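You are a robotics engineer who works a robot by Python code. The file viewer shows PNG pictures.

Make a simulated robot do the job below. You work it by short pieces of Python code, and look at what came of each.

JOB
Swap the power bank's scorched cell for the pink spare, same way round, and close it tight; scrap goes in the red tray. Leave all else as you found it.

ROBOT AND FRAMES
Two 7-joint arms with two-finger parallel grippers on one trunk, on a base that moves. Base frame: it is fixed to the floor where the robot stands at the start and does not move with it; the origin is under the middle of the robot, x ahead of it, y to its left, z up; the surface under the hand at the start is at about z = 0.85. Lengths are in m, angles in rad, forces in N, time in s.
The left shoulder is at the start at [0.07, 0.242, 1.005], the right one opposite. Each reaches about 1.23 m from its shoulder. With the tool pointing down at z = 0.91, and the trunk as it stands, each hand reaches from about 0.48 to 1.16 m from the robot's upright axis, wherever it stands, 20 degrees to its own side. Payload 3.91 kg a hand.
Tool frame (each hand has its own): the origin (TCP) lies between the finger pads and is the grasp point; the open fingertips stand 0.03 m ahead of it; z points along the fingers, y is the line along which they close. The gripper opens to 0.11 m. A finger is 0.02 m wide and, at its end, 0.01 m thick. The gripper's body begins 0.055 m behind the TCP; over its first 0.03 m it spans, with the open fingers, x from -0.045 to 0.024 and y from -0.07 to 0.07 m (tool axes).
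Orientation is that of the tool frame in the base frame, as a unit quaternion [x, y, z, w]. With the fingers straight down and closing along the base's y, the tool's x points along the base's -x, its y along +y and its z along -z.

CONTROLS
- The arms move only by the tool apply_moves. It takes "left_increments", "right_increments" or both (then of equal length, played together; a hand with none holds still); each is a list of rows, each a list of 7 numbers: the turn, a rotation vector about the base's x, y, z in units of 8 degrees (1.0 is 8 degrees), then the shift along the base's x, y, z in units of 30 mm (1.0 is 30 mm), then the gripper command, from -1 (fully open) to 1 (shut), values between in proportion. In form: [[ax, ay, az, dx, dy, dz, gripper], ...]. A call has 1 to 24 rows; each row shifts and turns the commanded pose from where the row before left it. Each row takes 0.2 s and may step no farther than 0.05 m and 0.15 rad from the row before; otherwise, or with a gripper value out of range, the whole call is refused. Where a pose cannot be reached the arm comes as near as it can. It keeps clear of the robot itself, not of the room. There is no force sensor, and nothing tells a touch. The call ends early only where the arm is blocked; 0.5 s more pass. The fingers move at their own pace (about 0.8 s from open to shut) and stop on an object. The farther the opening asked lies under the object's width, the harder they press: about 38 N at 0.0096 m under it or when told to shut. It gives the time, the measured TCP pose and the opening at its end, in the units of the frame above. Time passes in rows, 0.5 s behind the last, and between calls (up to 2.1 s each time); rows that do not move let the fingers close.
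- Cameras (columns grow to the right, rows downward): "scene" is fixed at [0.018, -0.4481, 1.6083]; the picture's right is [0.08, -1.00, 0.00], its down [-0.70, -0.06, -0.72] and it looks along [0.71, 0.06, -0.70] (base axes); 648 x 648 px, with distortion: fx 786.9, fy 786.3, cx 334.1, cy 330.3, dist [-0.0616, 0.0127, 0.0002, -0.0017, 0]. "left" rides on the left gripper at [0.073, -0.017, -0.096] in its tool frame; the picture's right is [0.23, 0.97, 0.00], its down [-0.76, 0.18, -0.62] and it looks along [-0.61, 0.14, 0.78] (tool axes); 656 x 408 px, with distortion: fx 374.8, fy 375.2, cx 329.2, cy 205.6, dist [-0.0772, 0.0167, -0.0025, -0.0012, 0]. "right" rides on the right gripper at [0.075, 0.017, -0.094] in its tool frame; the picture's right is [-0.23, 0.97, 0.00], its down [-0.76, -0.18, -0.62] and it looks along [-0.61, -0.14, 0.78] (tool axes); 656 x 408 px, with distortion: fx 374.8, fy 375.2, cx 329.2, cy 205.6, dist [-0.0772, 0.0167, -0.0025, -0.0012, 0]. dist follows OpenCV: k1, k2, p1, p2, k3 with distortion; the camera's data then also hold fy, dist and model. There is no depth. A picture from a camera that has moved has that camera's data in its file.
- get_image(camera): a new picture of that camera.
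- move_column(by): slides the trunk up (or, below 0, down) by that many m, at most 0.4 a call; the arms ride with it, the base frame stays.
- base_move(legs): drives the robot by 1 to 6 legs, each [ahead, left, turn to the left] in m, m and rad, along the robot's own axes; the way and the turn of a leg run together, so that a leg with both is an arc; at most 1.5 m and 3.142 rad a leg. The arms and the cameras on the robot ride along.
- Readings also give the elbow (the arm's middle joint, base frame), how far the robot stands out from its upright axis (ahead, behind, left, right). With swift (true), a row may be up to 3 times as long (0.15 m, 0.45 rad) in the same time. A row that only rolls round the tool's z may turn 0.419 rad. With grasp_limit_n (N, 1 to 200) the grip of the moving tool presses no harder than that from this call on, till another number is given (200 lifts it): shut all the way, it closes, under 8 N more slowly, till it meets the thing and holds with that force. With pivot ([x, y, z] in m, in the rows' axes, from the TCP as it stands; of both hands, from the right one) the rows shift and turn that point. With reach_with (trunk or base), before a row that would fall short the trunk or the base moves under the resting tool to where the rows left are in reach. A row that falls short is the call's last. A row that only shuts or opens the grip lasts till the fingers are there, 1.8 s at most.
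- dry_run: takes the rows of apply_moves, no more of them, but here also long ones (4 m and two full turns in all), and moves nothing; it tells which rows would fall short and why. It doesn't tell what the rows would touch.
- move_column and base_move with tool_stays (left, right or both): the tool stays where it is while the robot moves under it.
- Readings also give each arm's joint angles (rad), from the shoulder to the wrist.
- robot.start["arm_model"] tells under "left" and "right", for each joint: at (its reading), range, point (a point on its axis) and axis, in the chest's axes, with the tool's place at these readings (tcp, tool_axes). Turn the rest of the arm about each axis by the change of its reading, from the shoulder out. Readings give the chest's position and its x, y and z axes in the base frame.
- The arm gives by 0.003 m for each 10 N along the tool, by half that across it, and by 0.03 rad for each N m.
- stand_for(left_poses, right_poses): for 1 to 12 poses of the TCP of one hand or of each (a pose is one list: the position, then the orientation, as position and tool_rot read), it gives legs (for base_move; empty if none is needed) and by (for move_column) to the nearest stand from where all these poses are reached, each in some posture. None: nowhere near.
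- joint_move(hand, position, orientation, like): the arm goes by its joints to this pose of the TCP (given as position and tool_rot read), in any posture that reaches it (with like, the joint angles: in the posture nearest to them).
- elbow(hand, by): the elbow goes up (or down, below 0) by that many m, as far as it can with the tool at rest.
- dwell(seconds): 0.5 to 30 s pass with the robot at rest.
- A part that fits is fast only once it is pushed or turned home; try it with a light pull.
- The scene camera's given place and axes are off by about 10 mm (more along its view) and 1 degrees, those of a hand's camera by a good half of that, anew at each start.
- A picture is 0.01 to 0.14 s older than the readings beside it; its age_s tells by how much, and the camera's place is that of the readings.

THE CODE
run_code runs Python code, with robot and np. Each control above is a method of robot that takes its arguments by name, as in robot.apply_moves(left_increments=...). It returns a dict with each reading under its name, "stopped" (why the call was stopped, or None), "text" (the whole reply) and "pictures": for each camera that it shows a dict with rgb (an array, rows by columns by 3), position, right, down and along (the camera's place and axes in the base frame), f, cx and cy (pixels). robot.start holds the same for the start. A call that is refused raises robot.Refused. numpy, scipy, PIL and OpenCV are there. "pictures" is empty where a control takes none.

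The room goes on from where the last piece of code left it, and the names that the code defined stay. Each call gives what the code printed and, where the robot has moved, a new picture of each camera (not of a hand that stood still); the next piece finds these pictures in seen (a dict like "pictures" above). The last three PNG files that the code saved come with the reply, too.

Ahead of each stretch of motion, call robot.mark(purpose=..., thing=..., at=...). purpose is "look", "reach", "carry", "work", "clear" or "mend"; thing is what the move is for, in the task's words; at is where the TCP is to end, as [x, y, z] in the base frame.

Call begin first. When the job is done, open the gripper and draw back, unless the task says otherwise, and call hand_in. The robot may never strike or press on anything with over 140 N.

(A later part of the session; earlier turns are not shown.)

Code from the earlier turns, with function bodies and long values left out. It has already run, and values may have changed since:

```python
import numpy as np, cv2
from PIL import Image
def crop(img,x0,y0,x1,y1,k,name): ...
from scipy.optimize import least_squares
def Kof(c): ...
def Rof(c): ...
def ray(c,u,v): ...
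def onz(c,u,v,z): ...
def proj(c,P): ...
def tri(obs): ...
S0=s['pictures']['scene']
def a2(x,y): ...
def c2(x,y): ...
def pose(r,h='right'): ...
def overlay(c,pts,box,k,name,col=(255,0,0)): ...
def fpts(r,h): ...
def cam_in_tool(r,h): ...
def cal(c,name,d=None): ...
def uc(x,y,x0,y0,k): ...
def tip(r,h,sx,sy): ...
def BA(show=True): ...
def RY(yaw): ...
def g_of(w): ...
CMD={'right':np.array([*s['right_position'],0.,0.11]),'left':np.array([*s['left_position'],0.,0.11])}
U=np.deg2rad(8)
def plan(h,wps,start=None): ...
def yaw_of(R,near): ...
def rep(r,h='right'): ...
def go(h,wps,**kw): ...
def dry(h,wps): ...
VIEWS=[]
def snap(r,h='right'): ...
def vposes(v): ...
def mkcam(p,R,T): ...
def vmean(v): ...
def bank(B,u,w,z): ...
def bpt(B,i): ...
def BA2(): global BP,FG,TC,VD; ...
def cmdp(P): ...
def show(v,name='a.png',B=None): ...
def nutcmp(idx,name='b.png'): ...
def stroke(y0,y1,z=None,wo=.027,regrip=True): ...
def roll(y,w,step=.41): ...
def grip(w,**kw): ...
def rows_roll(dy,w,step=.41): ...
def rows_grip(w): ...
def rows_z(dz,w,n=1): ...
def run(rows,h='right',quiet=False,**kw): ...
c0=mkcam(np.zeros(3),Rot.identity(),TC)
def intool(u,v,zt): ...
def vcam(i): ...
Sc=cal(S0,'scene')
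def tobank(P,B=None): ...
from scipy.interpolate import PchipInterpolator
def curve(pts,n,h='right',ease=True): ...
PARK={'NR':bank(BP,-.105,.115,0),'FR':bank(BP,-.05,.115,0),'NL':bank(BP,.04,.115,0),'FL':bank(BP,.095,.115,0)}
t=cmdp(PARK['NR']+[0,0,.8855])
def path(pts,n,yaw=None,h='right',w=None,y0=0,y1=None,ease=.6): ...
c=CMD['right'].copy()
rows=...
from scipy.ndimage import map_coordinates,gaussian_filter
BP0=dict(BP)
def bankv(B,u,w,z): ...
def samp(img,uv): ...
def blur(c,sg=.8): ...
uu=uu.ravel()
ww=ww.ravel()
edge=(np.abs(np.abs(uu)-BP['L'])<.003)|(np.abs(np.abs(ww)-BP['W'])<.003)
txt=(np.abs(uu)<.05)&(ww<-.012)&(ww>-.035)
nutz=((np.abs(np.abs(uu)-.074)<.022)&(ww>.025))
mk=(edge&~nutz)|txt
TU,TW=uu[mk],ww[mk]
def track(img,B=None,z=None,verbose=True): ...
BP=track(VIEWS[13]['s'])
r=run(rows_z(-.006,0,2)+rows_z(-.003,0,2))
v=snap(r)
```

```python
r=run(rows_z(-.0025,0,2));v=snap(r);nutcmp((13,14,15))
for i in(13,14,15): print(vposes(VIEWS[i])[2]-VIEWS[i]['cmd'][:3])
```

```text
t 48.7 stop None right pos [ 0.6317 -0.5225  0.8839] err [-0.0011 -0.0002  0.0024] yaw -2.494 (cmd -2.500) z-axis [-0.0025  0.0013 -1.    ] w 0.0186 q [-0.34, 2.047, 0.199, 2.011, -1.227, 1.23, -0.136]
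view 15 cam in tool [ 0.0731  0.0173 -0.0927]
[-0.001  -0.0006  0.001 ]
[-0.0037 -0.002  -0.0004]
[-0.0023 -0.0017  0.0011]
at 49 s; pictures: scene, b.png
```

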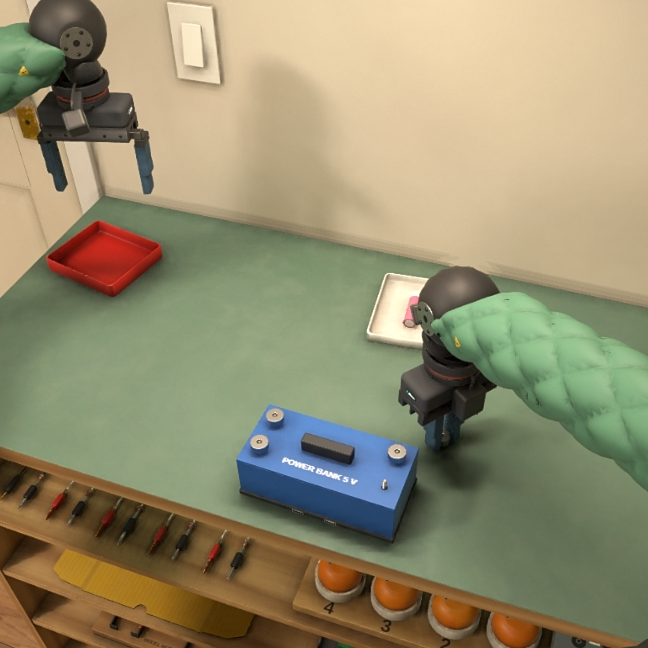

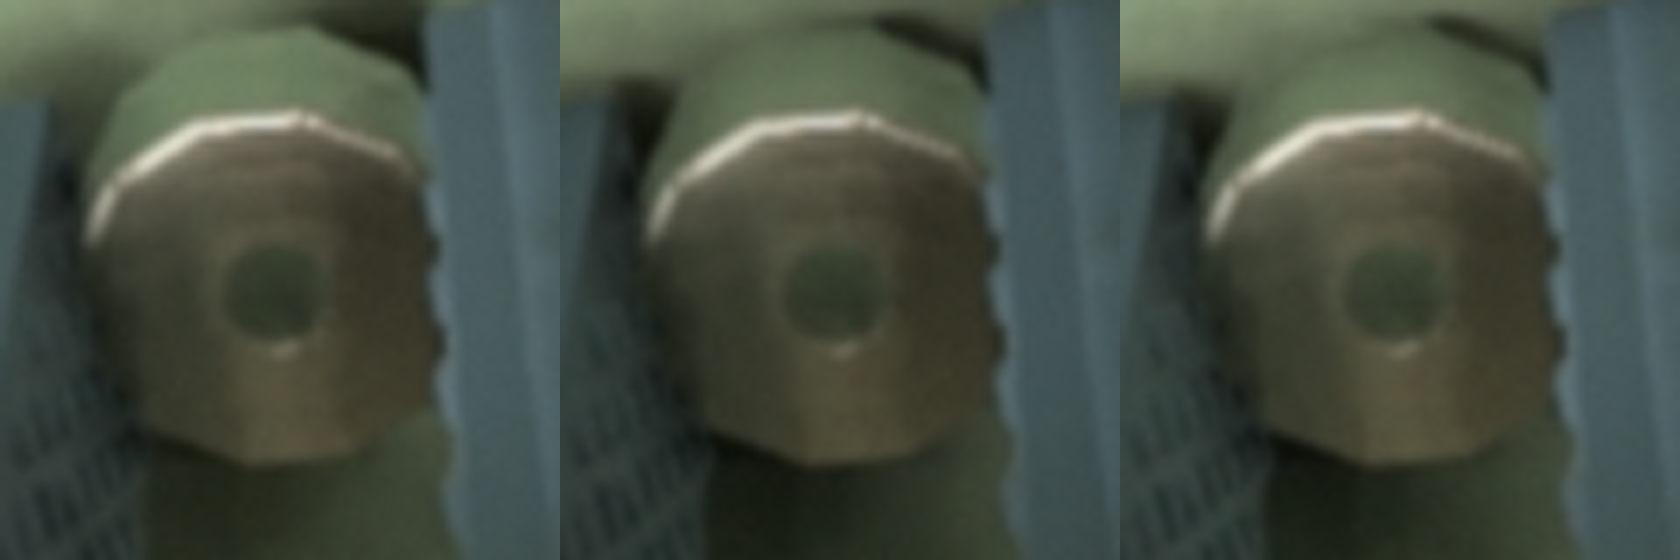

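```python
ZT=.850
NUT={}
NUT['NR']=np.r_[np.mean([vmean(VIEWS[i])[0][:2] for i in(13,14,15)],0)+RY(-2.5).apply(intool(*uc(274,292,280,105,7),.0203))[:2],ZT+.013]
print(NUT)
def findhole(c,uv0,rad=9,r1=5.8,r2=10.5):
    I=np.log(gaussian_filter(c['rgb'].astype(float).mean(2),.6)+10);a=np.linspace(0,2*np.pi,32,endpoint=False)
    best=None
    for du in np.arange(-rad,rad+.01,.25):
        for dv in np.arange(-rad,rad+.01,.25):
            u,v_=uv0[0]+du,uv0[1]+dv
            f=lambda r:map_coordinates(I,[v_+r*.93*np.sin(a),u+r*np.cos(a)],order=1)
            d=f(r2)-f(r1);sc=np.sqrt(np.clip(d,0,None)).mean()
            if best is None or sc>best[0]: best=(sc,u,v_)
    return best[1:],best[0]
def centre(v,zt,name='b.png'):
    uv0=proj(c0,[0,0,zt])[0];uv,sc=findhole(v['c'],uv0);q=intool(*uv,zt)
    k=8;x0,y0=int(uv0[0])-45,int(uv0[1])-45
    im=overlay(c0|{'rgb':v['c']['rgb']},[[x*.001,0,zt] for x in(-4,-2,0,2,4)]+[[0,y*.001,zt] for y in(-4,-2,2,4)],(x0,y0,x0+90,y0+90),k,None)
    cv2.circle(im,(int((uv[0]-x0+.5)*k),int((uv[1]-y0+.5)*k)),7*k,(0,255,0),1);Image.fromarray(im).save(name)
    d=RY(v['cmd'][3]).apply([q[0],q[1],0]);print('hole',uv,'score %.2f'%sc,'in tool',q,'base shift',d);return d
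OFF=np.array([-.002,.0002,.0006])
n=bpt(BP,'nFR');t=cmdp([n[0],n[1],BP['zc']+.033]);c=CMD['right'].copy()
robot.mark(purpose="clear",thing="near right thumb nut",at=[float(c[0]),float(c[1]),.92])
r=run(rows_grip(.032),quiet=True)
robot.mark(purpose="reach",thing="far right thumb nut",at=[float(x) for x in t])
rows=path([(c[0],c[1],.925),(c[0]-.015,c[1]+.011,.972),(t[0]+.02,t[1]-.014,.985),(t[0],t[1],.973),t],23,yaw=-5.45,y0=2,y1=22)
r=run(rows);v=snap(r);d=centre(v,.020)
```

```text
{'NR': array([ 0.6315, -0.5226,  0.863 ])}
t 54.6 stop None right pos [ 0.5501 -0.4649  0.9485] err [-0.0018  0.0007 -0.0005] yaw -5.452 (cmd -5.450) z-axis [-0.0034  0.0029 -1.    ] w 0.0327 q [-0.065, 2.384, -0.089, 2.203, -0.93, 1.007, 2.744]
view 16 cam in tool [ 0.0742  0.018  -0.0943]
hole (np.float64(319.7554653257265), np.float64(149.33338523935174)) score 0.94 in tool [-0.0002  0.      0.02  ] base shift [0.0001 0.0002 0.    ]
at 55 s; pictures: scene, right, b.png
```

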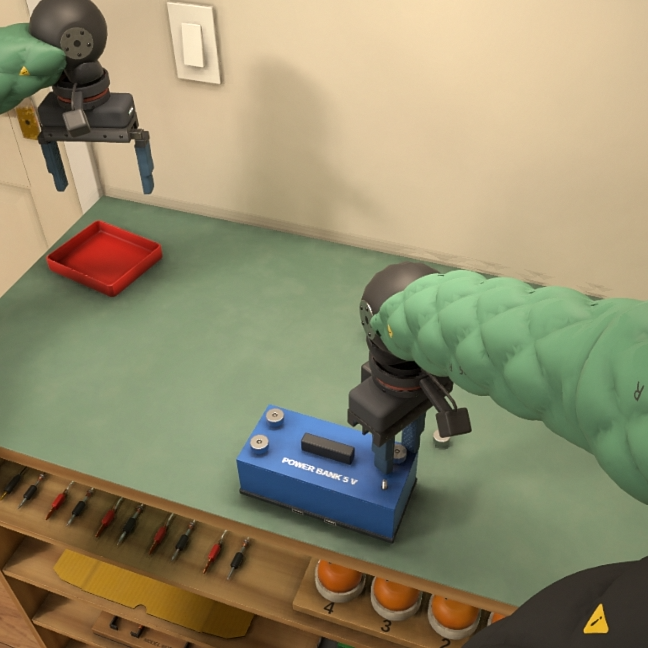

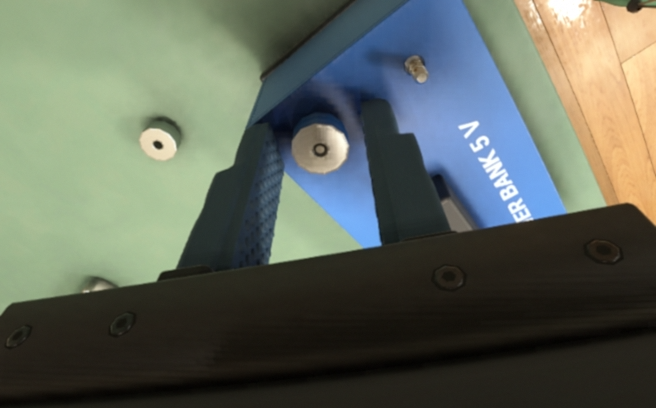

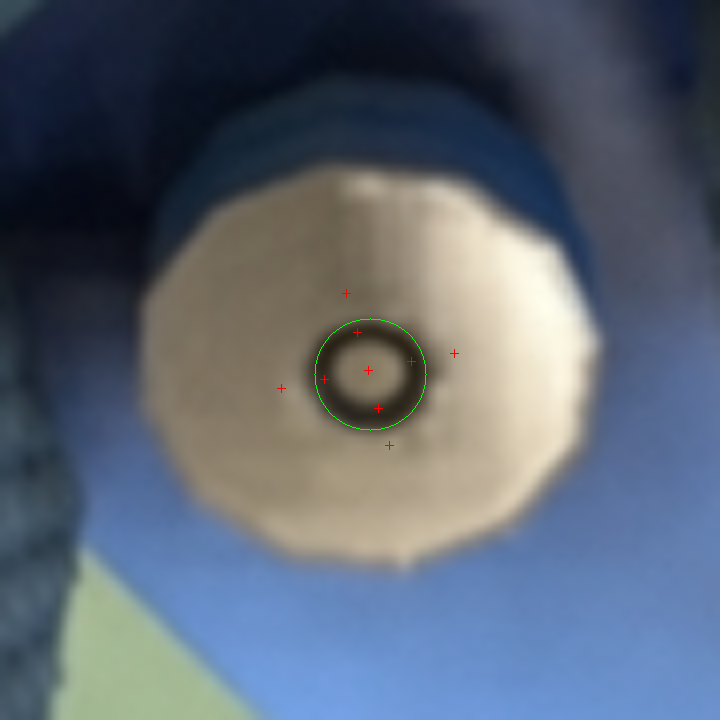

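```python
def rows_back(dy,dz,w):
    a=np.sign(dy)*.14
    return [[0,0,a/U,0,0,dz/.03,g_of(w)]]+rows_roll(dy-a,w,.415)
def unscrew(S=5.7,n=4):
    for i in range(n):
        if i: r=run(rows_grip(.027)+rows_back(-S,.0007,.027),quiet=True)
        r=run(rows_grip(0)+rows_roll(S,0)+(rows_z(.005,0,2) if i==n-1 else []))
        if i==0:
            B=track(robot.get_image(camera='scene')['pictures']['scene'])
            assert abs(B['th']-BP['th'])<.05
    return r
robot.mark(purpose="work",thing="unscrew far right thumb nut",at=[float(x) for x in CMD['right'][:3]])
r=unscrew();v=snap(r);d=centre(v,.020)
```

```text
t 58.3 stop None right pos [ 0.5498 -0.4663  0.9504] err [-0.0021 -0.0007  0.0014] yaw 0.251 (cmd 0.250) z-axis [-0.002  -0.0003 -1.    ] w 0.0188 q [-0.293, 1.803, 0.48, 2.203, -1.293, 1.58, -2.672]
bank [ 0.5513 -0.3893 -0.294   1.0392] moved [-0.0011 -0.0024  0.0078] med res 7.0
t 66.2 stop None right pos [ 0.5491 -0.4662  0.9513] err [-0.0028 -0.0006  0.0016] yaw 0.251 (cmd 0.250) z-axis [ 0.007  -0.0072 -0.9999] w 0.0183 q [-0.295, 1.801, 0.492, 2.204, -1.299, 1.585, -2.669]
t 74.3 stop None right pos [ 0.55   -0.4671  0.952 ] err [-0.0019 -0.0015  0.0016] yaw 0.263 (cmd 0.250) z-axis [ 0.0045 -0.0034 -1.    ] w 0.0185 q [-0.293, 1.801, 0.49, 2.204, -1.295, 1.585, -2.681]
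t 82.3 stop None right pos [ 0.5494 -0.4662  0.9556] err [-0.0025 -0.0006 -0.0005] yaw 0.259 (cmd 0.250) z-axis [ 0.  0. -1.] w 0.0186 q [-0.305, 1.799, 0.508, 2.201, -1.292, 1.593, -2.677]
view 17 cam in tool [ 0.0745  0.0182 -0.094 ]
hole (np.float64(319.5054653257265), np.float64(146.58338523935174)) score 0.86 in tool [0.0009 0.0002 0.02  ] base shift [-0.0009 -0.      0.    ]
at 82 s; pictures: scene, right, b.png
```

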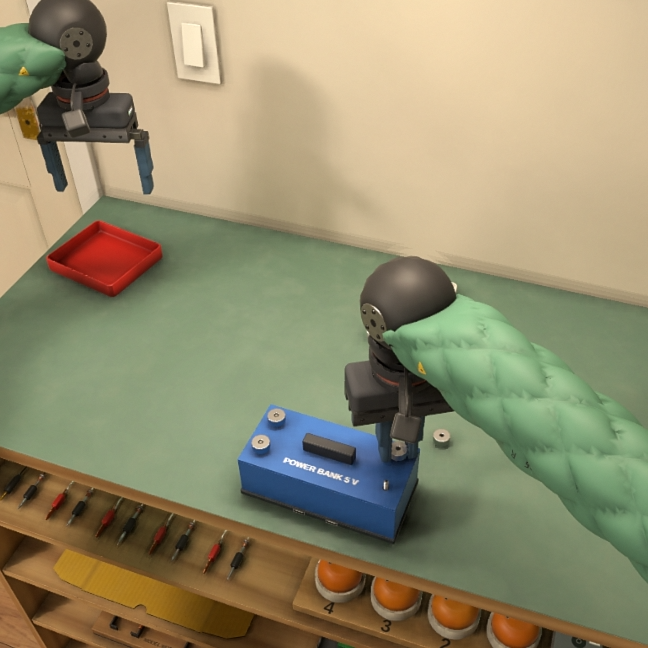

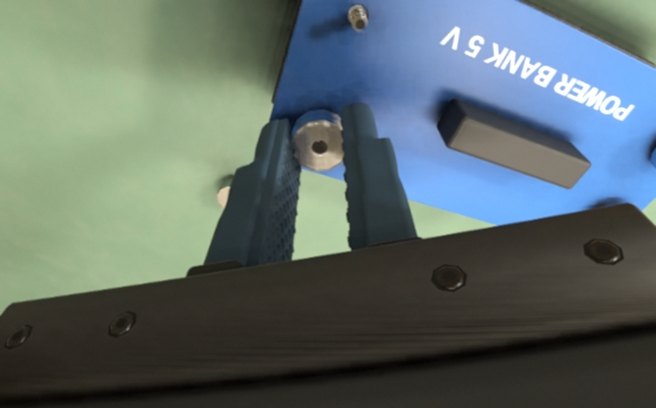

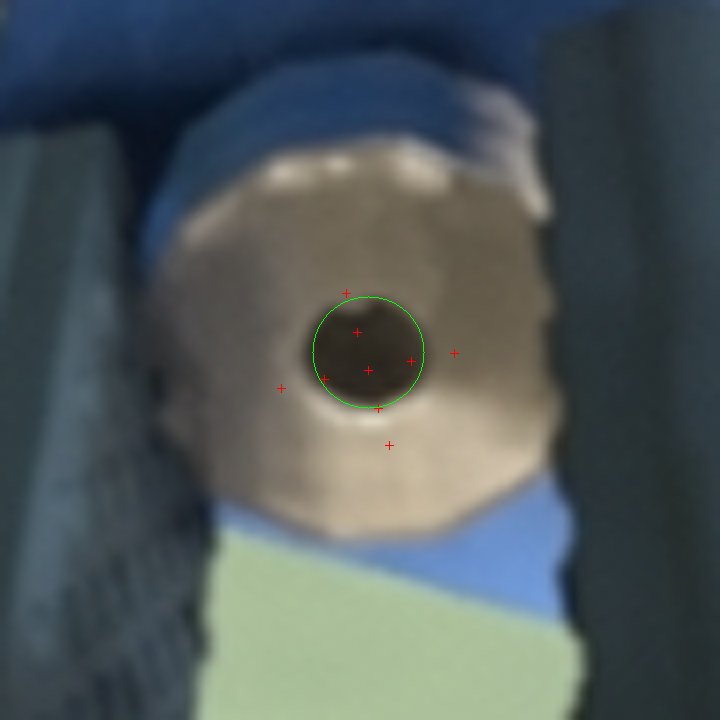

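```python
def park(k,yaw):
    t=cmdp(PARK[k]+[0,0,.8826]);c=CMD['right'].copy();dv=t[:2]-c[:2];e=dv/np.linalg.norm(dv)
    robot.mark(purpose="carry",thing=k+" thumb nut to the table",at=[float(x) for x in t])
    rows=path([(c[0],c[1],.972),(*(c[:2]+e*.022),.984),(*(t[:2]-e*.022),.974),(t[0],t[1],.93),(t[0],t[1],.889)],20,yaw=yaw,y0=1)
    rows+=rows_z(t[2]-.889,0,3)
    r=run(rows);v=snap(r);uv,sc=findhole(v['c'],(319.5,148),5)
    NUT[k]=np.r_[vmean(v)[0][:2]+RY(yaw).apply(intool(*uv,.0203))[:2],ZT+.013];print(k,NUT[k],sc)
    return v
def tonut(k,yaw,img,n=23):
    global BP
    BP=track(img)
    nn=bpt(BP,'n'+k);t=cmdp([nn[0],nn[1],BP['zc']+.033]);c=CMD['right'].copy();dv=t[:2]-c[:2];e=dv/np.linalg.norm(dv)
    robot.mark(purpose="clear",thing="thumb nut on the table",at=[float(c[0]),float(c[1]),.92])
    r=run(rows_grip(.032),quiet=True)
    robot.mark(purpose="reach",thing=k+" thumb nut",at=[float(x) for x in t])
    rows=path([(c[0],c[1],.925),(*(c[:2]+e*.018),.975),(*(t[:2]-e*.025),.987),(t[0],t[1],.973),t],n,yaw=yaw,y0=2,y1=n-1)
    r=run(rows);v=snap(r);return centre(v,.020)
v=park('FR',-2.45)
d=tonut('NL',-5.12,v['s'])
```

```text
t 87.3 stop None right pos [ 0.6465 -0.4701  0.8834] err [-0.0029 -0.001   0.0014] yaw -2.437 (cmd -2.450) z-axis [-0.007   0.0017 -1.    ] w 0.0186 q [-0.431, 2.154, 0.269, 2.025, -1.169, 1.157, -0.129]
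view 18 cam in tool [ 0.0766  0.0177 -0.0933]
FR [ 0.6479 -0.4695  0.863 ] 0.3512266003854121
bank [ 0.5512 -0.39   -0.2976  1.0114] moved [-0.0013 -0.0031  0.0041] med res 2.7
t 93.0 stop None right pos [ 0.5535 -0.3115  0.9487] err [-0.0013  0.002  -0.0003] yaw -5.111 (cmd -5.120) z-axis [-0.0005  0.0044 -1.    ] w 0.0324 q [-0.281, 2.374, 0.316, 2.293, -0.988, 1.04, 2.78]
view 19 cam in tool [ 0.0771  0.0169 -0.0939]
hole (np.float64(320.2554653257265), np.float64(149.58338523935174)) score 0.85 in tool [-0.0004  0.0002  0.02  ] base shift [-0.      0.0004  0.    ]
at 93 s; pictures: scene, right, b.png
```

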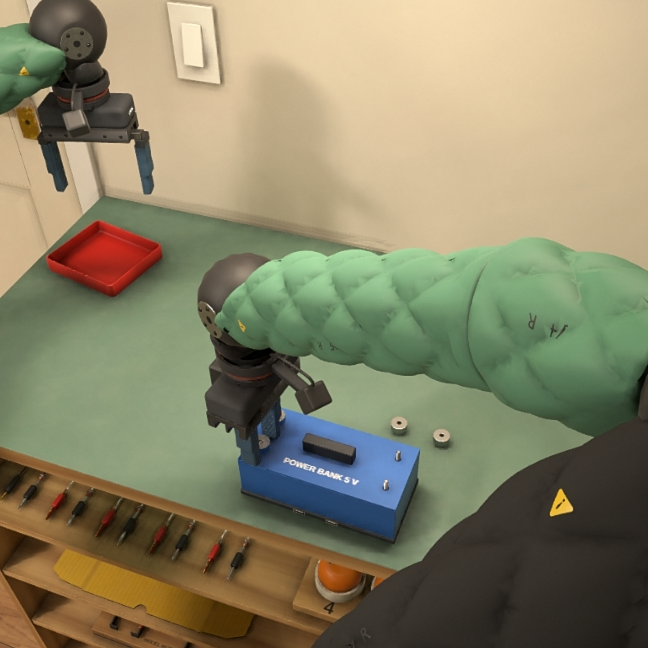

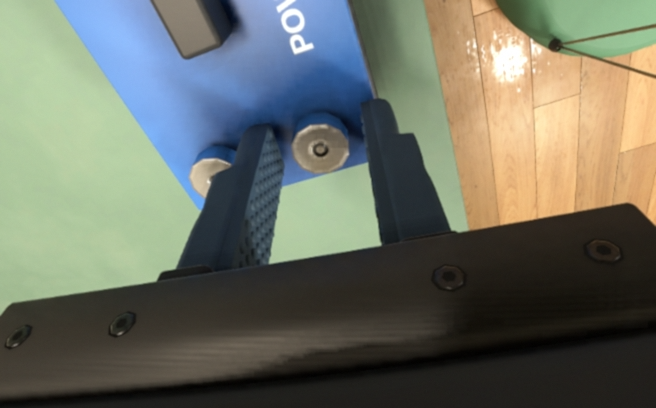

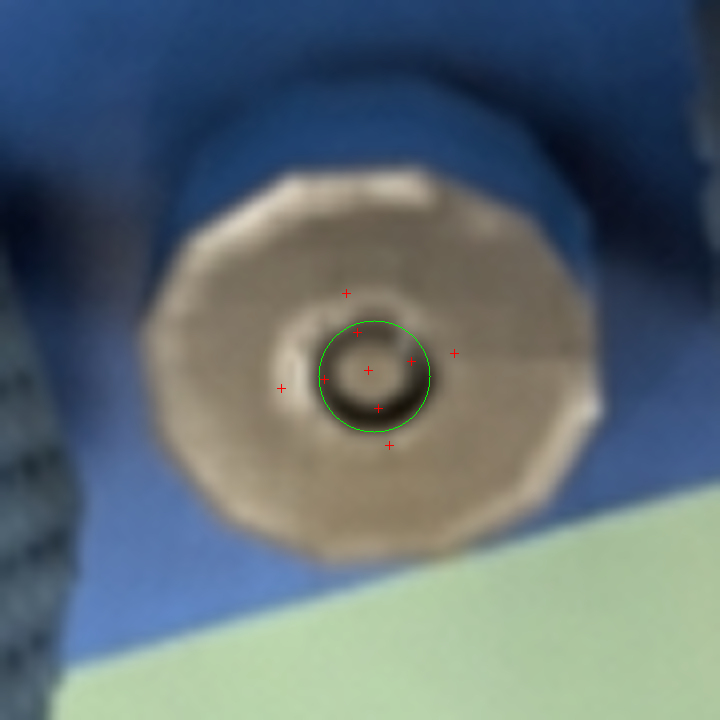

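```python
robot.mark(purpose="work",thing="unscrew near left thumb nut",at=[float(x) for x in CMD['right'][:3]])
r=unscrew();v=snap(r);d=centre(v,.020)
```

```text
t 96.9 stop None right pos [ 0.5524 -0.3133  0.951 ] err [-0.0024  0.0002  0.002 ] yaw 0.587 (cmd 0.580) z-axis [-0.0012  0.0038 -1.    ] w 0.0196 q [-0.754, 1.998, 0.97, 2.293, -1.239, 1.485, -2.691]
bank [ 0.5511 -0.3909 -0.303   1.1184] moved [-0.0013 -0.004  -0.0012] med res 12.1
t 104.8 stop None right pos [ 0.5526 -0.3135  0.9508] err [-0.0022  0.      0.0011] yaw 0.595 (cmd 0.580) z-axis [ 0.0013  0.0025 -1.    ] w 0.0183 q [-0.756, 1.997, 0.976, 2.292, -1.239, 1.491, -2.697]
t 112.8 stop None right pos [ 0.5515 -0.3144  0.9524] err [-0.0033 -0.0009  0.002 ] yaw 0.590 (cmd 0.580) z-axis [-0.0017  0.0057 -1.    ] w 0.0184 q [-0.768, 1.993, 0.984, 2.292, -1.241, 1.492, -2.697]
t 120.9 stop None right pos [ 0.5541 -0.3145  0.9576] err [-0.0007 -0.001   0.0015] yaw 0.593 (cmd 0.580) z-axis [-0.0031  0.0032 -1.    ] w 0.0186 q [-0.764, 1.995, 0.991, 2.288, -1.232, 1.501, -2.697]
view 20 cam in tool [ 0.0757  0.0177 -0.0929]
hole (np.float64(319.7554653257265), np.float64(149.08338523935174)) score 0.61 in tool [-0.0001  0.0001  0.02  ] base shift [0.0001 0.0001 0.    ]
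at 121 s; pictures: scene, right, b.png
```

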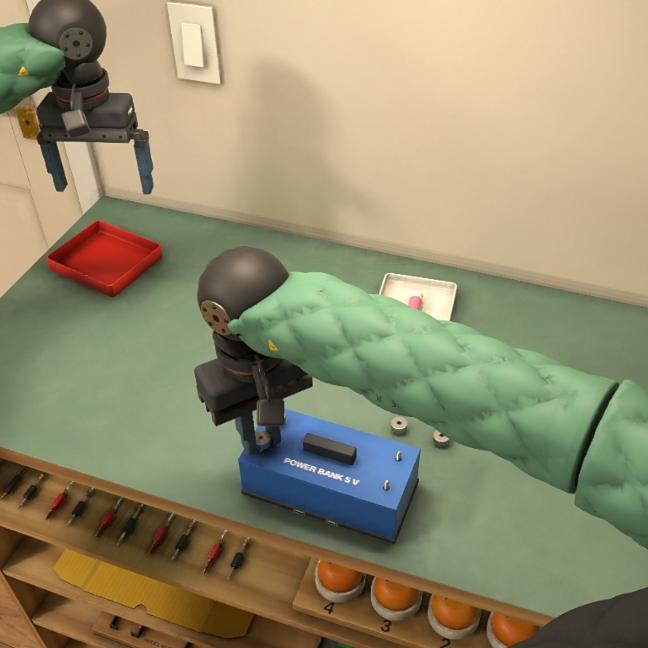

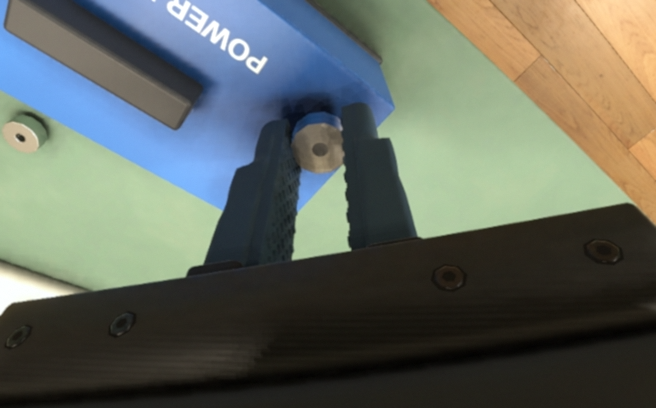

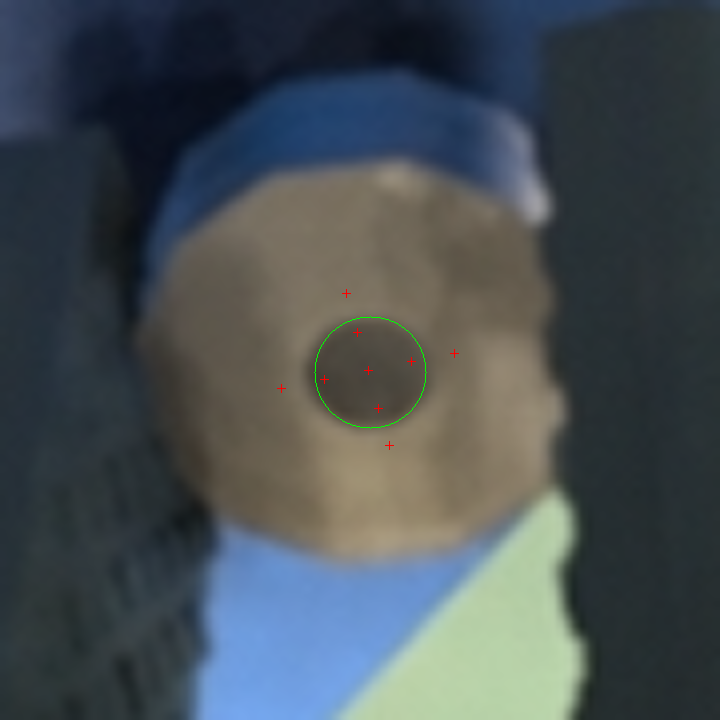

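```python
v=park('NL',-2.2)
d=tonut('FL',-5.17,v['s'])
```

```text
t 126.1 stop None right pos [ 0.6747 -0.3824  0.8826] err [-0.0014  0.0007  0.0006] yaw -2.186 (cmd -2.200) z-axis [-0.0054  0.0017 -1.    ] w 0.0186 q [-0.738, 2.119, 0.684, 2.026, -1.265, 1.285, -0.18]
view 21 cam in tool [ 0.0744  0.0176 -0.0928]
NL [ 0.6748 -0.3829  0.863 ] 0.3038888684086648
bank [ 0.551  -0.3903 -0.2919  1.0742] moved [-0.0015 -0.0034  0.0098] med res 6.9
t 131.6 stop None right pos [ 0.5919 -0.3243  0.9487] err [-0.0024  0.0015 -0.0003] yaw -5.159 (cmd -5.170) z-axis [ 0.0011 -0.0017 -1.    ] w 0.0325 q [-0.326, 2.403, 0.312, 2.206, -0.967, 1.038, 2.763]
view 22 cam in tool [ 0.0752  0.016  -0.0936]
hole (np.float64(318.5054653257265), np.float64(149.08338523935174)) score 0.68 in tool [-0.     -0.0004  0.02  ] base shift [ 0.0003 -0.0001  0.    ]
at 132 s; pictures: scene, right, b.png
```

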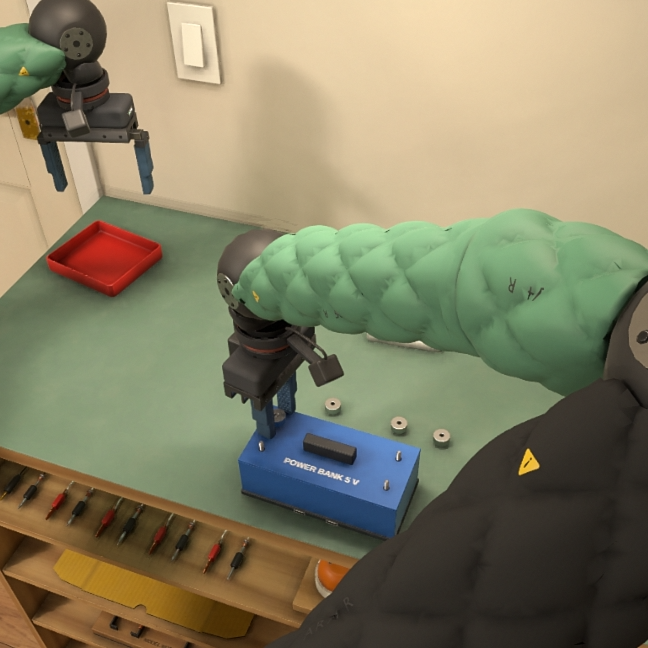

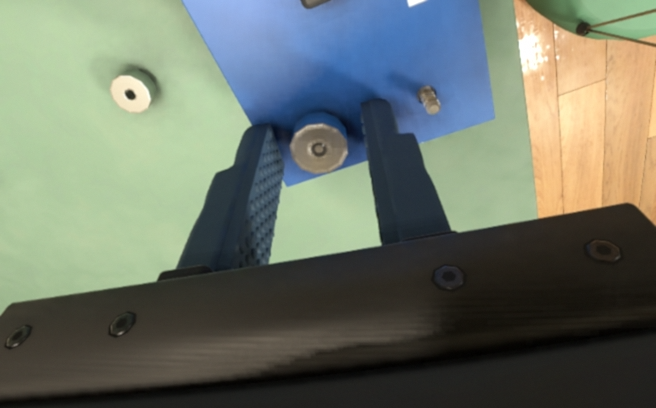

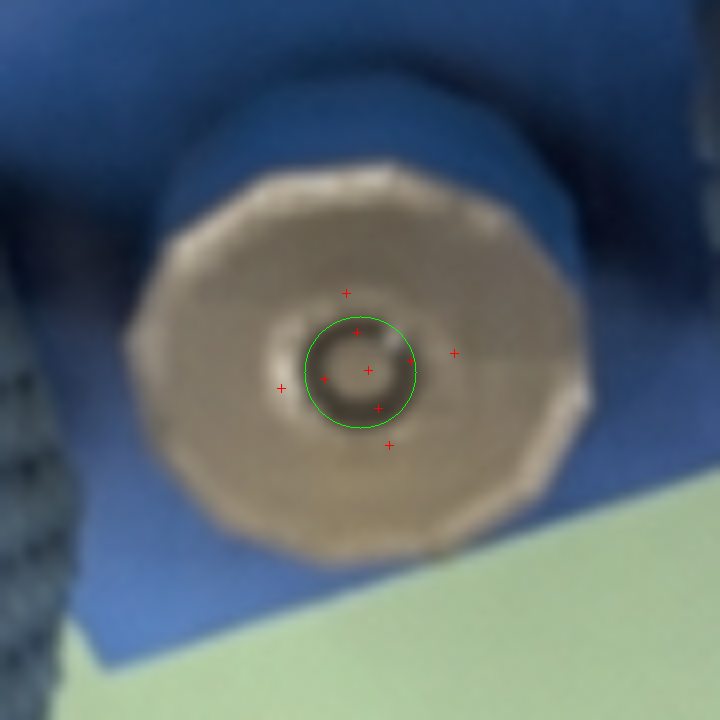

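```python
robot.mark(purpose="work",thing="unscrew far left thumb nut",at=[float(x) for x in CMD['right'][:3]])
r=unscrew();v=snap(r);d=centre(v,.020)
overlay(VIEWS[22]['c'],[],(400,70,460,130),10,'c.png');
```

```text
t 135.5 stop None right pos [ 0.5924 -0.3267  0.9502] err [-0.0019 -0.0009  0.0012] yaw 0.549 (cmd 0.530) z-axis [ 0.0028  0.0049 -1.    ] w 0.0195 q [-0.791, 2.019, 0.976, 2.208, -1.255, 1.48, -2.716]
bank [ 0.55   -0.3917 -0.2997  1.4479] moved [-0.0024 -0.0048  0.002 ] med res 18.4
t 143.6 stop None right pos [ 0.5927 -0.3256  0.9514] err [-0.0016  0.0002  0.0017] yaw 0.549 (cmd 0.530) z-axis [-0.0005  0.0019 -1.    ] w 0.0184 q [-0.792, 2.023, 0.979, 2.204, -1.251, 1.487, -2.716]
t 151.6 stop None right pos [ 0.592  -0.3267  0.9501] err [-0.0023 -0.0009 -0.0003] yaw 0.549 (cmd 0.530) z-axis [ 0.0019  0.0005 -1.    ] w 0.0185 q [-0.796, 2.019, 0.986, 2.206, -1.253, 1.489, -2.716]
t 160.1 stop None right pos [ 0.5907 -0.3259  0.9571] err [-0.0036 -0.0001  0.001 ] yaw 0.547 (cmd 0.530) z-axis [ 0.0008  0.0044 -1.    ] w 0.0184 q [-0.799, 2.016, 1.0, 2.204, -1.246, 1.499, -2.714]
view 23 cam in tool [ 0.0735  0.0155 -0.0929]
hole (np.float64(319.7554653257265), np.float64(148.08338523935174)) score 0.76 in tool [0.0003 0.0002 0.02  ] base shift [-0.0003 -0.      0.    ]
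at 160 s; pictures: scene, right, b.png, c.png
```

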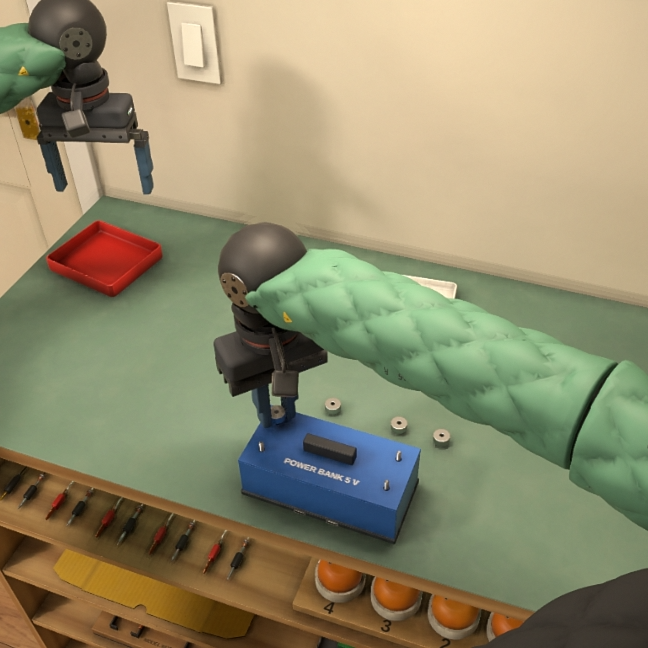

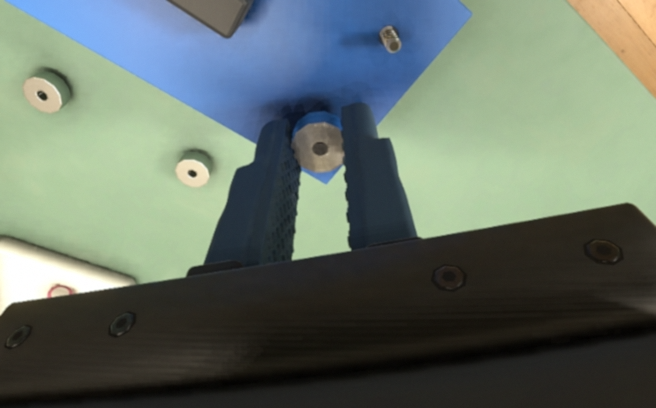

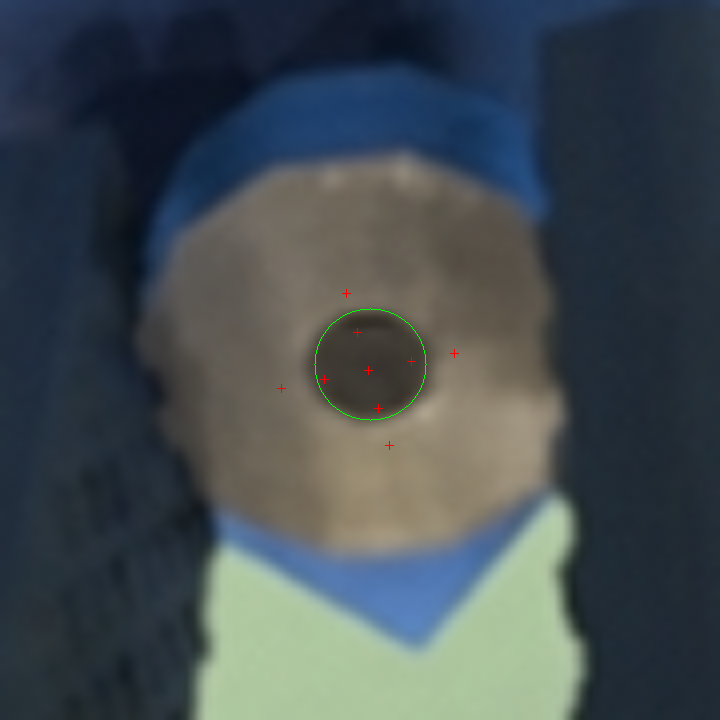

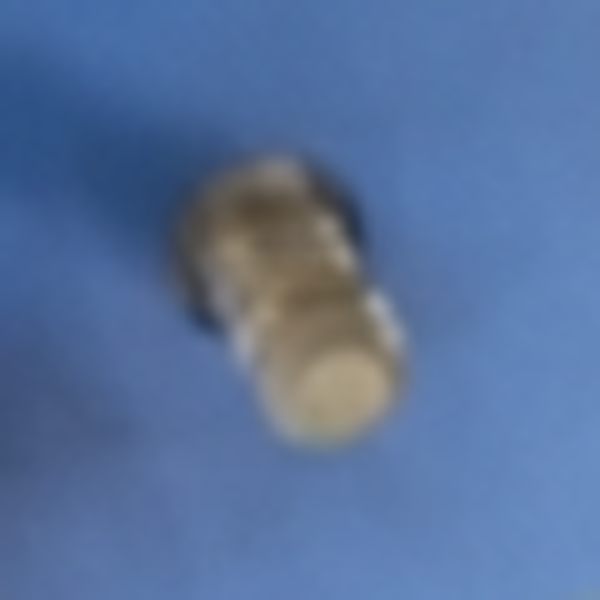

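```python
v=park('FL',-1.4)
BP=track(v['s'])
t=cmdp(bank(BP,0,0,BP['zc']+.033));c=CMD['right'].copy();dv=t[:2]-c[:2];e=dv/np.linalg.norm(dv)
robot.mark(purpose="clear",thing="thumb nut on the table",at=[float(c[0]),float(c[1]),.92])
r=run(rows_grip(.032),quiet=True)
robot.mark(purpose="reach",thing="handle of the power bank's cover",at=[float(x) for x in t])
rows=path([(c[0],c[1],.925),(*(c[:2]+e*.018),.975),(*(t[:2]-e*.025),.99),(t[0],t[1],.976),t],14,yaw=BP['th']-np.pi/2,y0=2,y1=12)
r=run(rows);v=snap(r)
BP=track(v['s'])
overlay(vcam(len(VIEWS)-1),[bpt(BP,k+a+b) for k in 'nch' for a in'NF' for b in'LR'],(160,0,500,270),4,'a.png');
```

```text
t 164.8 stop None right pos [ 0.692  -0.3301  0.8828] err [-0.0005  0.0005  0.0008] yaw -1.377 (cmd -1.400) z-axis [-0.0051 -0.0062 -1.    ] w 0.0184 q [-0.826, 2.199, 0.785, 2.009, -1.258, 1.279, -0.911]
view 24 cam in tool [ 0.0745  0.017  -0.0946]
FL [ 0.692 -0.33   0.863] 0.5913449901482326
bank [ 0.5505 -0.3904 -0.2885  1.1549] moved [-0.002  -0.0035  0.0133] med res 8.8
t 168.8 stop None right pos [ 0.5508 -0.3921  0.9497] err [-0.0017 -0.0015  0.0007] yaw -1.837 (cmd -1.859) z-axis [ 0.0004  0.0028 -1.    ] w 0.0324 q [-0.511, 1.897, 0.702, 2.264, -1.257, 1.508, -0.435]
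view 25 cam in tool [ 0.0749  0.0166 -0.0949]
bank [ 0.5494 -0.3918 -0.2896  1.3378] moved [-0.0031 -0.0049  0.0121] med res 23.4
at 169 s; pictures: scene, right, a.png
```

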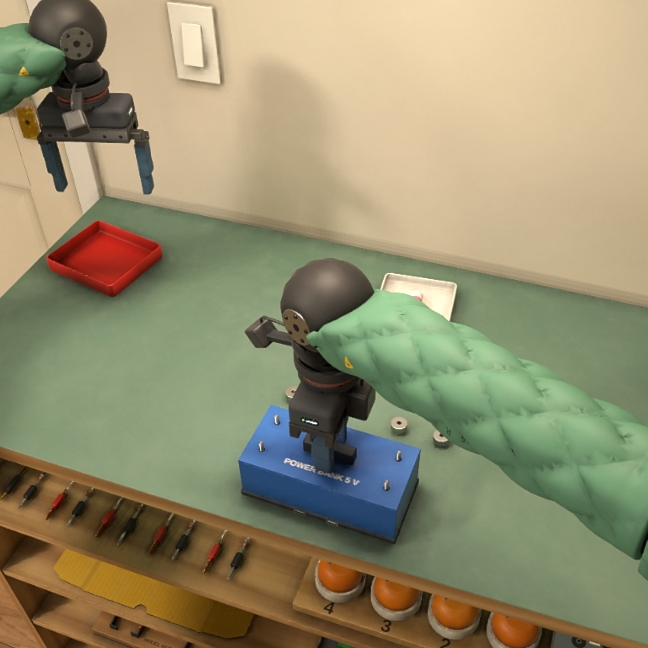

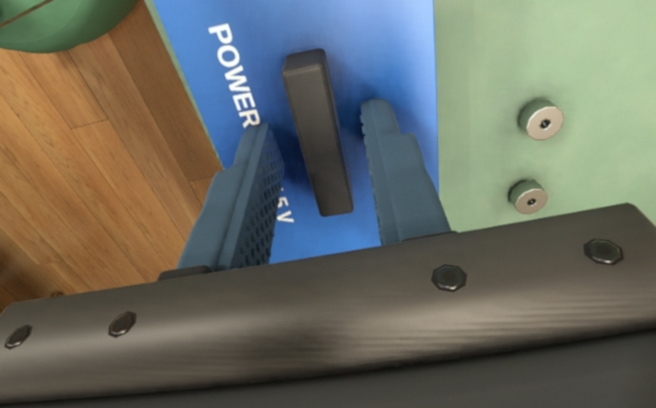

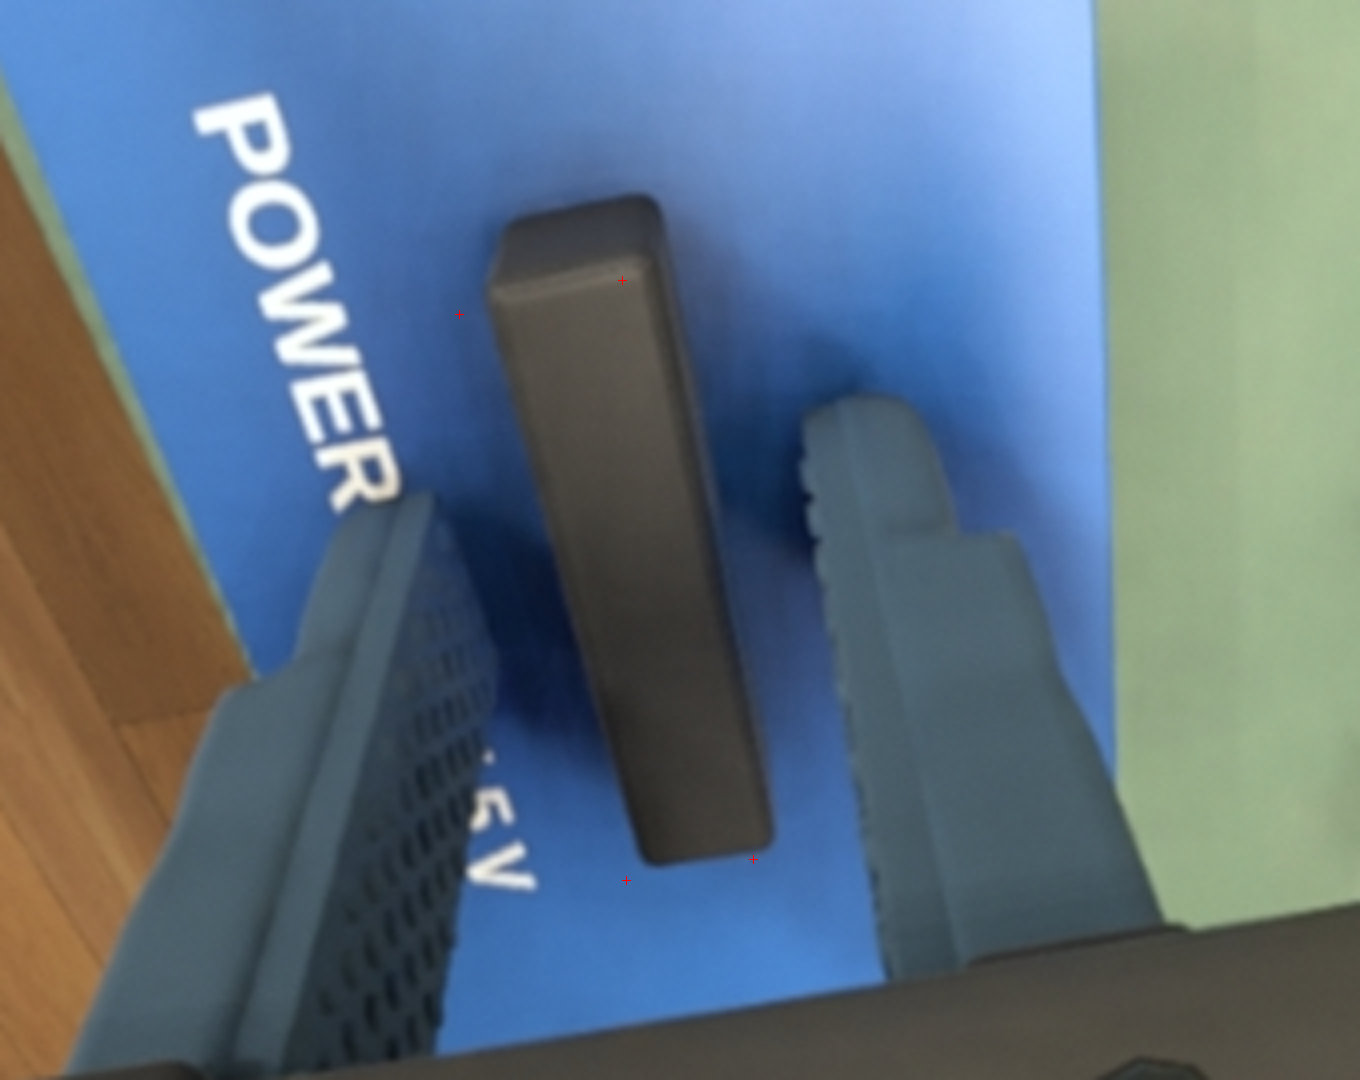

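```python
zt=.9497-BP['zh']
H=[intool(*uc(x,y,160,0,4),zt) for x,y in[(487,292),(650,257),(775,848),(646,870)]];print(np.array(H),np.mean(H,0))
zt=.9497-BP['zc']
for pts in([(0,72),(130,375),(252,680)],[(1094,0),(1106,370),(1116,770)]):
    E=np.array([intool(*uc(x,y,160,0,4),zt) for x,y in pts]);print(E,np.polyfit(E[:,0],E[:,1],1))
for k in NUT: print(k,proj(vcam(25),NUT[k]))
crop(VIEWS[25]['s']['rgb'],225,385,435,555,6,'a.png')
```

```text
[[ 0.0305 -0.0044  0.0164]
 [ 0.0303  0.0083  0.0164]
 [-0.0284  0.0068  0.0164]
 [-0.0283 -0.0062  0.0164]] [0.001  0.0011 0.0164]
[[ 0.0522 -0.041   0.0331]
 [ 0.0258 -0.0417  0.0331]
 [-0.0077 -0.0437  0.0331]] [ 0.0449 -0.0432]
[[ 0.0373  0.046   0.0331]
 [ 0.0062  0.045   0.0331]
 [-0.0398  0.0436  0.0331]] [0.031  0.0448]
NR [[530.3454 202.7906]]
FR [[543.7464 124.807 ]]
NL [[572.9637 -70.9379]]
FL [[ 609.6236 -280.6798]]
at 169 s; pictures: a.png
```

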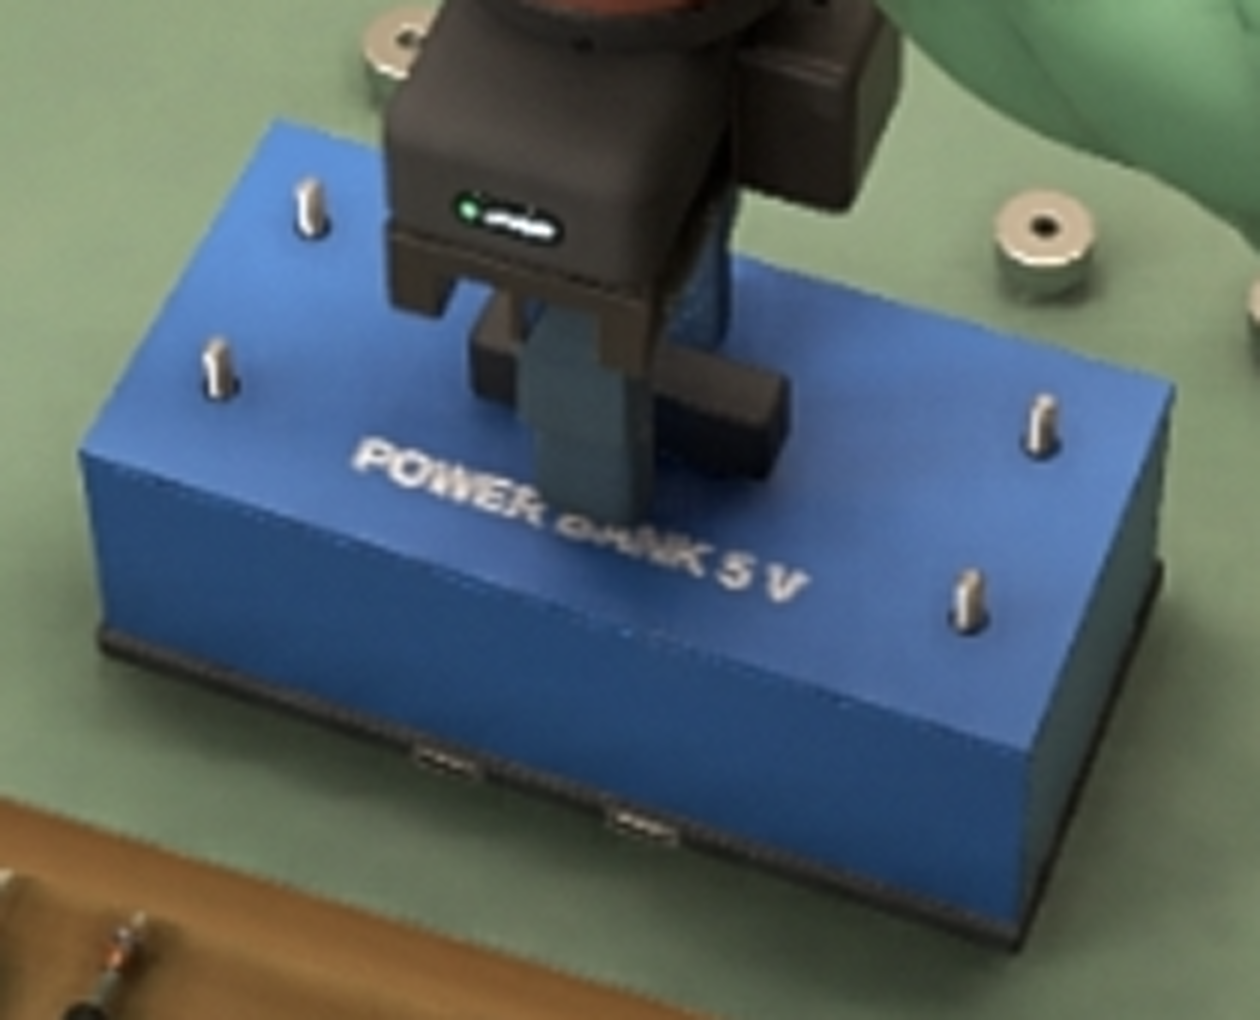

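```python
d=RY(-1.84).apply([.0008,.0009,0])
r=run([[0,0,-.031/U,d[0]/.03,d[1]/.03,0,g_of(.026)]]+rows_grip(0));v=snap(r)
GRASP=CMD['right'].copy();IG=len(VIEWS)-1;print(GRASP)
robot.mark(purpose="carry",thing="power bank's cover",at=[float(GRASP[0]),float(GRASP[1]),float(GRASP[2]+.085)])
r=run(rows_z(.004,0,1)+rows_z(.018,0,3));v=snap(r)
crop(v['s']['rgb'],225,365,435,555,5,'a.png')
```

```text
t 169.5 stop None right pos [ 0.5504 -0.3912  0.9476] err [-0.0032 -0.0011 -0.0014] yaw -1.870 (cmd -1.890) z-axis [-0.0008  0.0044 -1.    ] w 0.0131 q [-0.511, 1.901, 0.696, 2.262, -1.255, 1.503, -0.4]
view 26 cam in tool [ 0.0747  0.0177 -0.0938]
[ 0.5536 -0.3901  0.949  -1.8903  0.    ]
t 170.8 stop None right pos [ 0.5504 -0.3904  0.9716] err [-0.0032 -0.0003  0.0006] yaw -1.869 (cmd -1.890) z-axis [-0.0008  0.0044 -1.    ] w 0.0131 q [-0.483, 1.913, 0.71, 2.246, -1.218, 1.527, -0.408]
view 27 cam in tool [ 0.0745  0.0184 -0.0938]
at 171 s; pictures: scene, right, a.png
```

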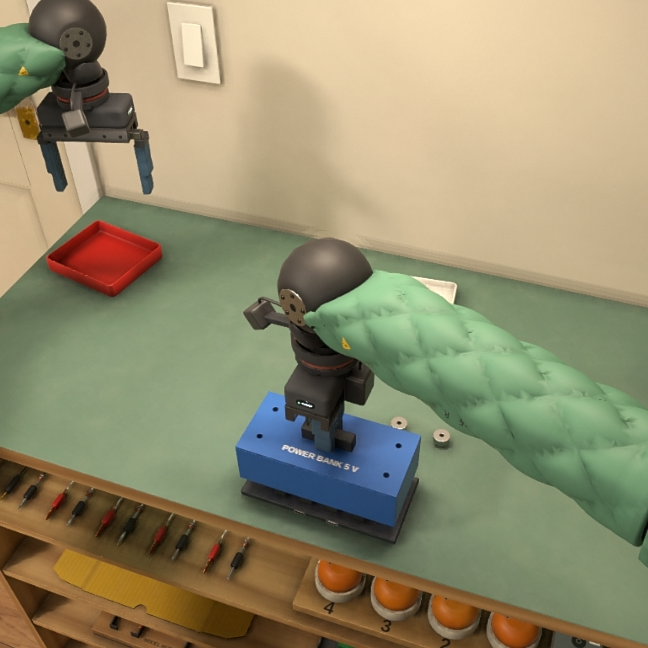

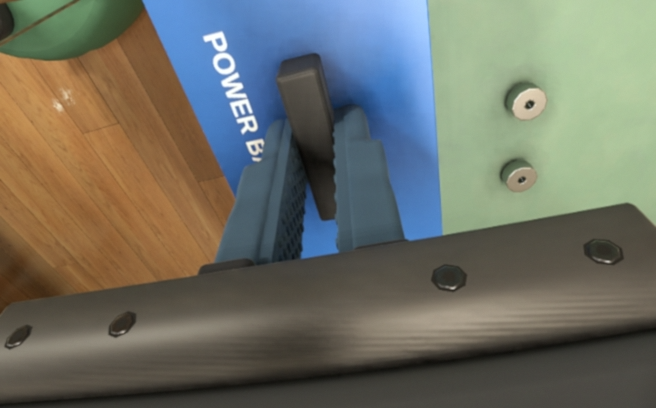

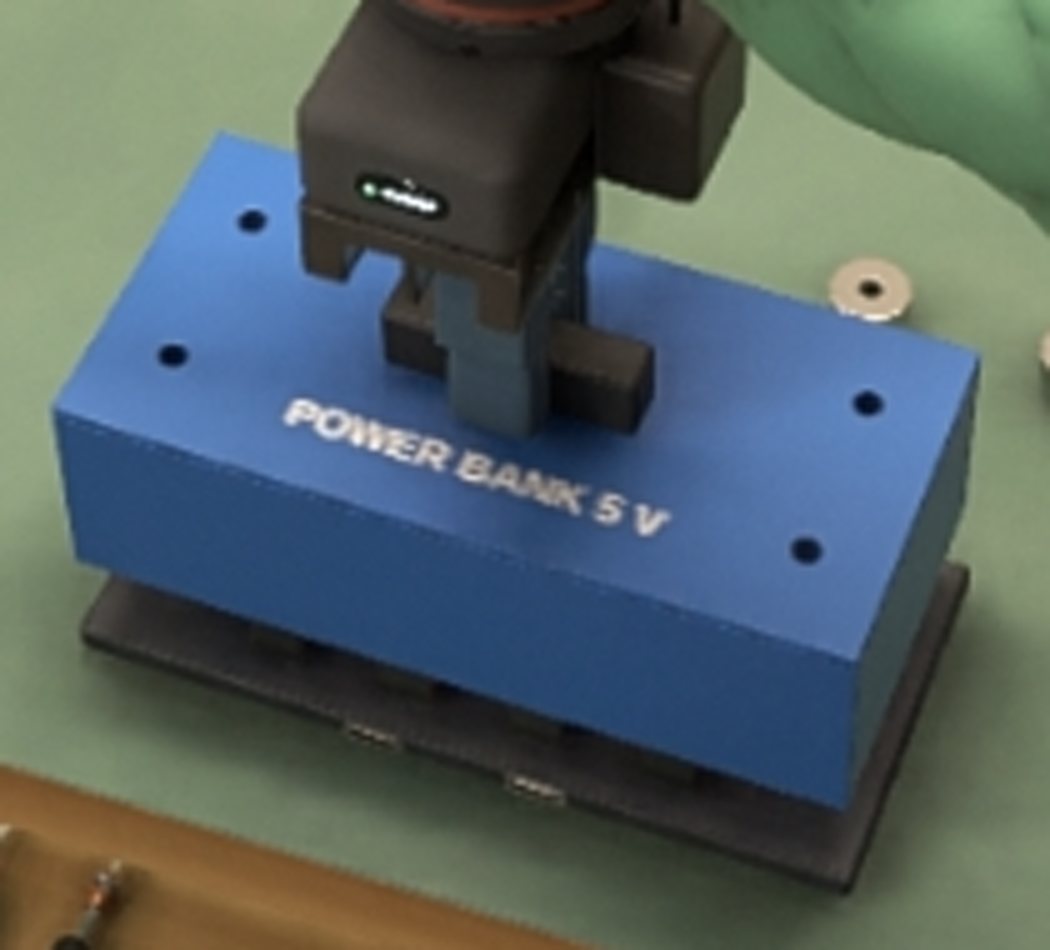

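```python
BP.update(x=.5506,y=-.3906,th=-.297)
cp=bank(BP,.235,.035,0)-bank(BP,0,0,0);T=GRASP[:3]+cp
print(proj(Sc,[bank(BP,.235+a*.093,.035+b*.044,.85) for a in(-1,1) for b in(-1,1)]))
robot.mark(purpose="carry",thing="power bank's cover to the table",at=[float(T[0]),float(T[1]),float(T[2]-.01)])
G=GRASP[:3];e=cp/np.linalg.norm(cp)
rows=path([G+[0,0,.078],G+e*.02+[0,0,.098],G+e*.19+[0,0,.098],T+[0,0,.065],T+[0,0,-.002]],18)
rows+=rows_z(-.0075,0,3)
r=run(rows);v=snap(r)
crop(v['s']['rgb'],225,385,435,555,6,'a.png')
```

```text
[[218.9949 459.948 ]
 [250.5397 409.0735]
 [ 90.5521 417.7071]
 [127.4101 371.7034]]
t 175.3 stop None right pos [ 0.6522 -0.1763  0.9406] err [-0.0036 -0.0007  0.0011] yaw -1.867 (cmd -1.890) z-axis [-0.0028  0.0004 -1.    ] w 0.0131 q [-0.752, 2.442, 0.843, 2.08, -1.089, 1.196, -0.209]
view 28 cam in tool [ 0.0755  0.0195 -0.0925]
at 175 s; pictures: scene, right, a.png
```

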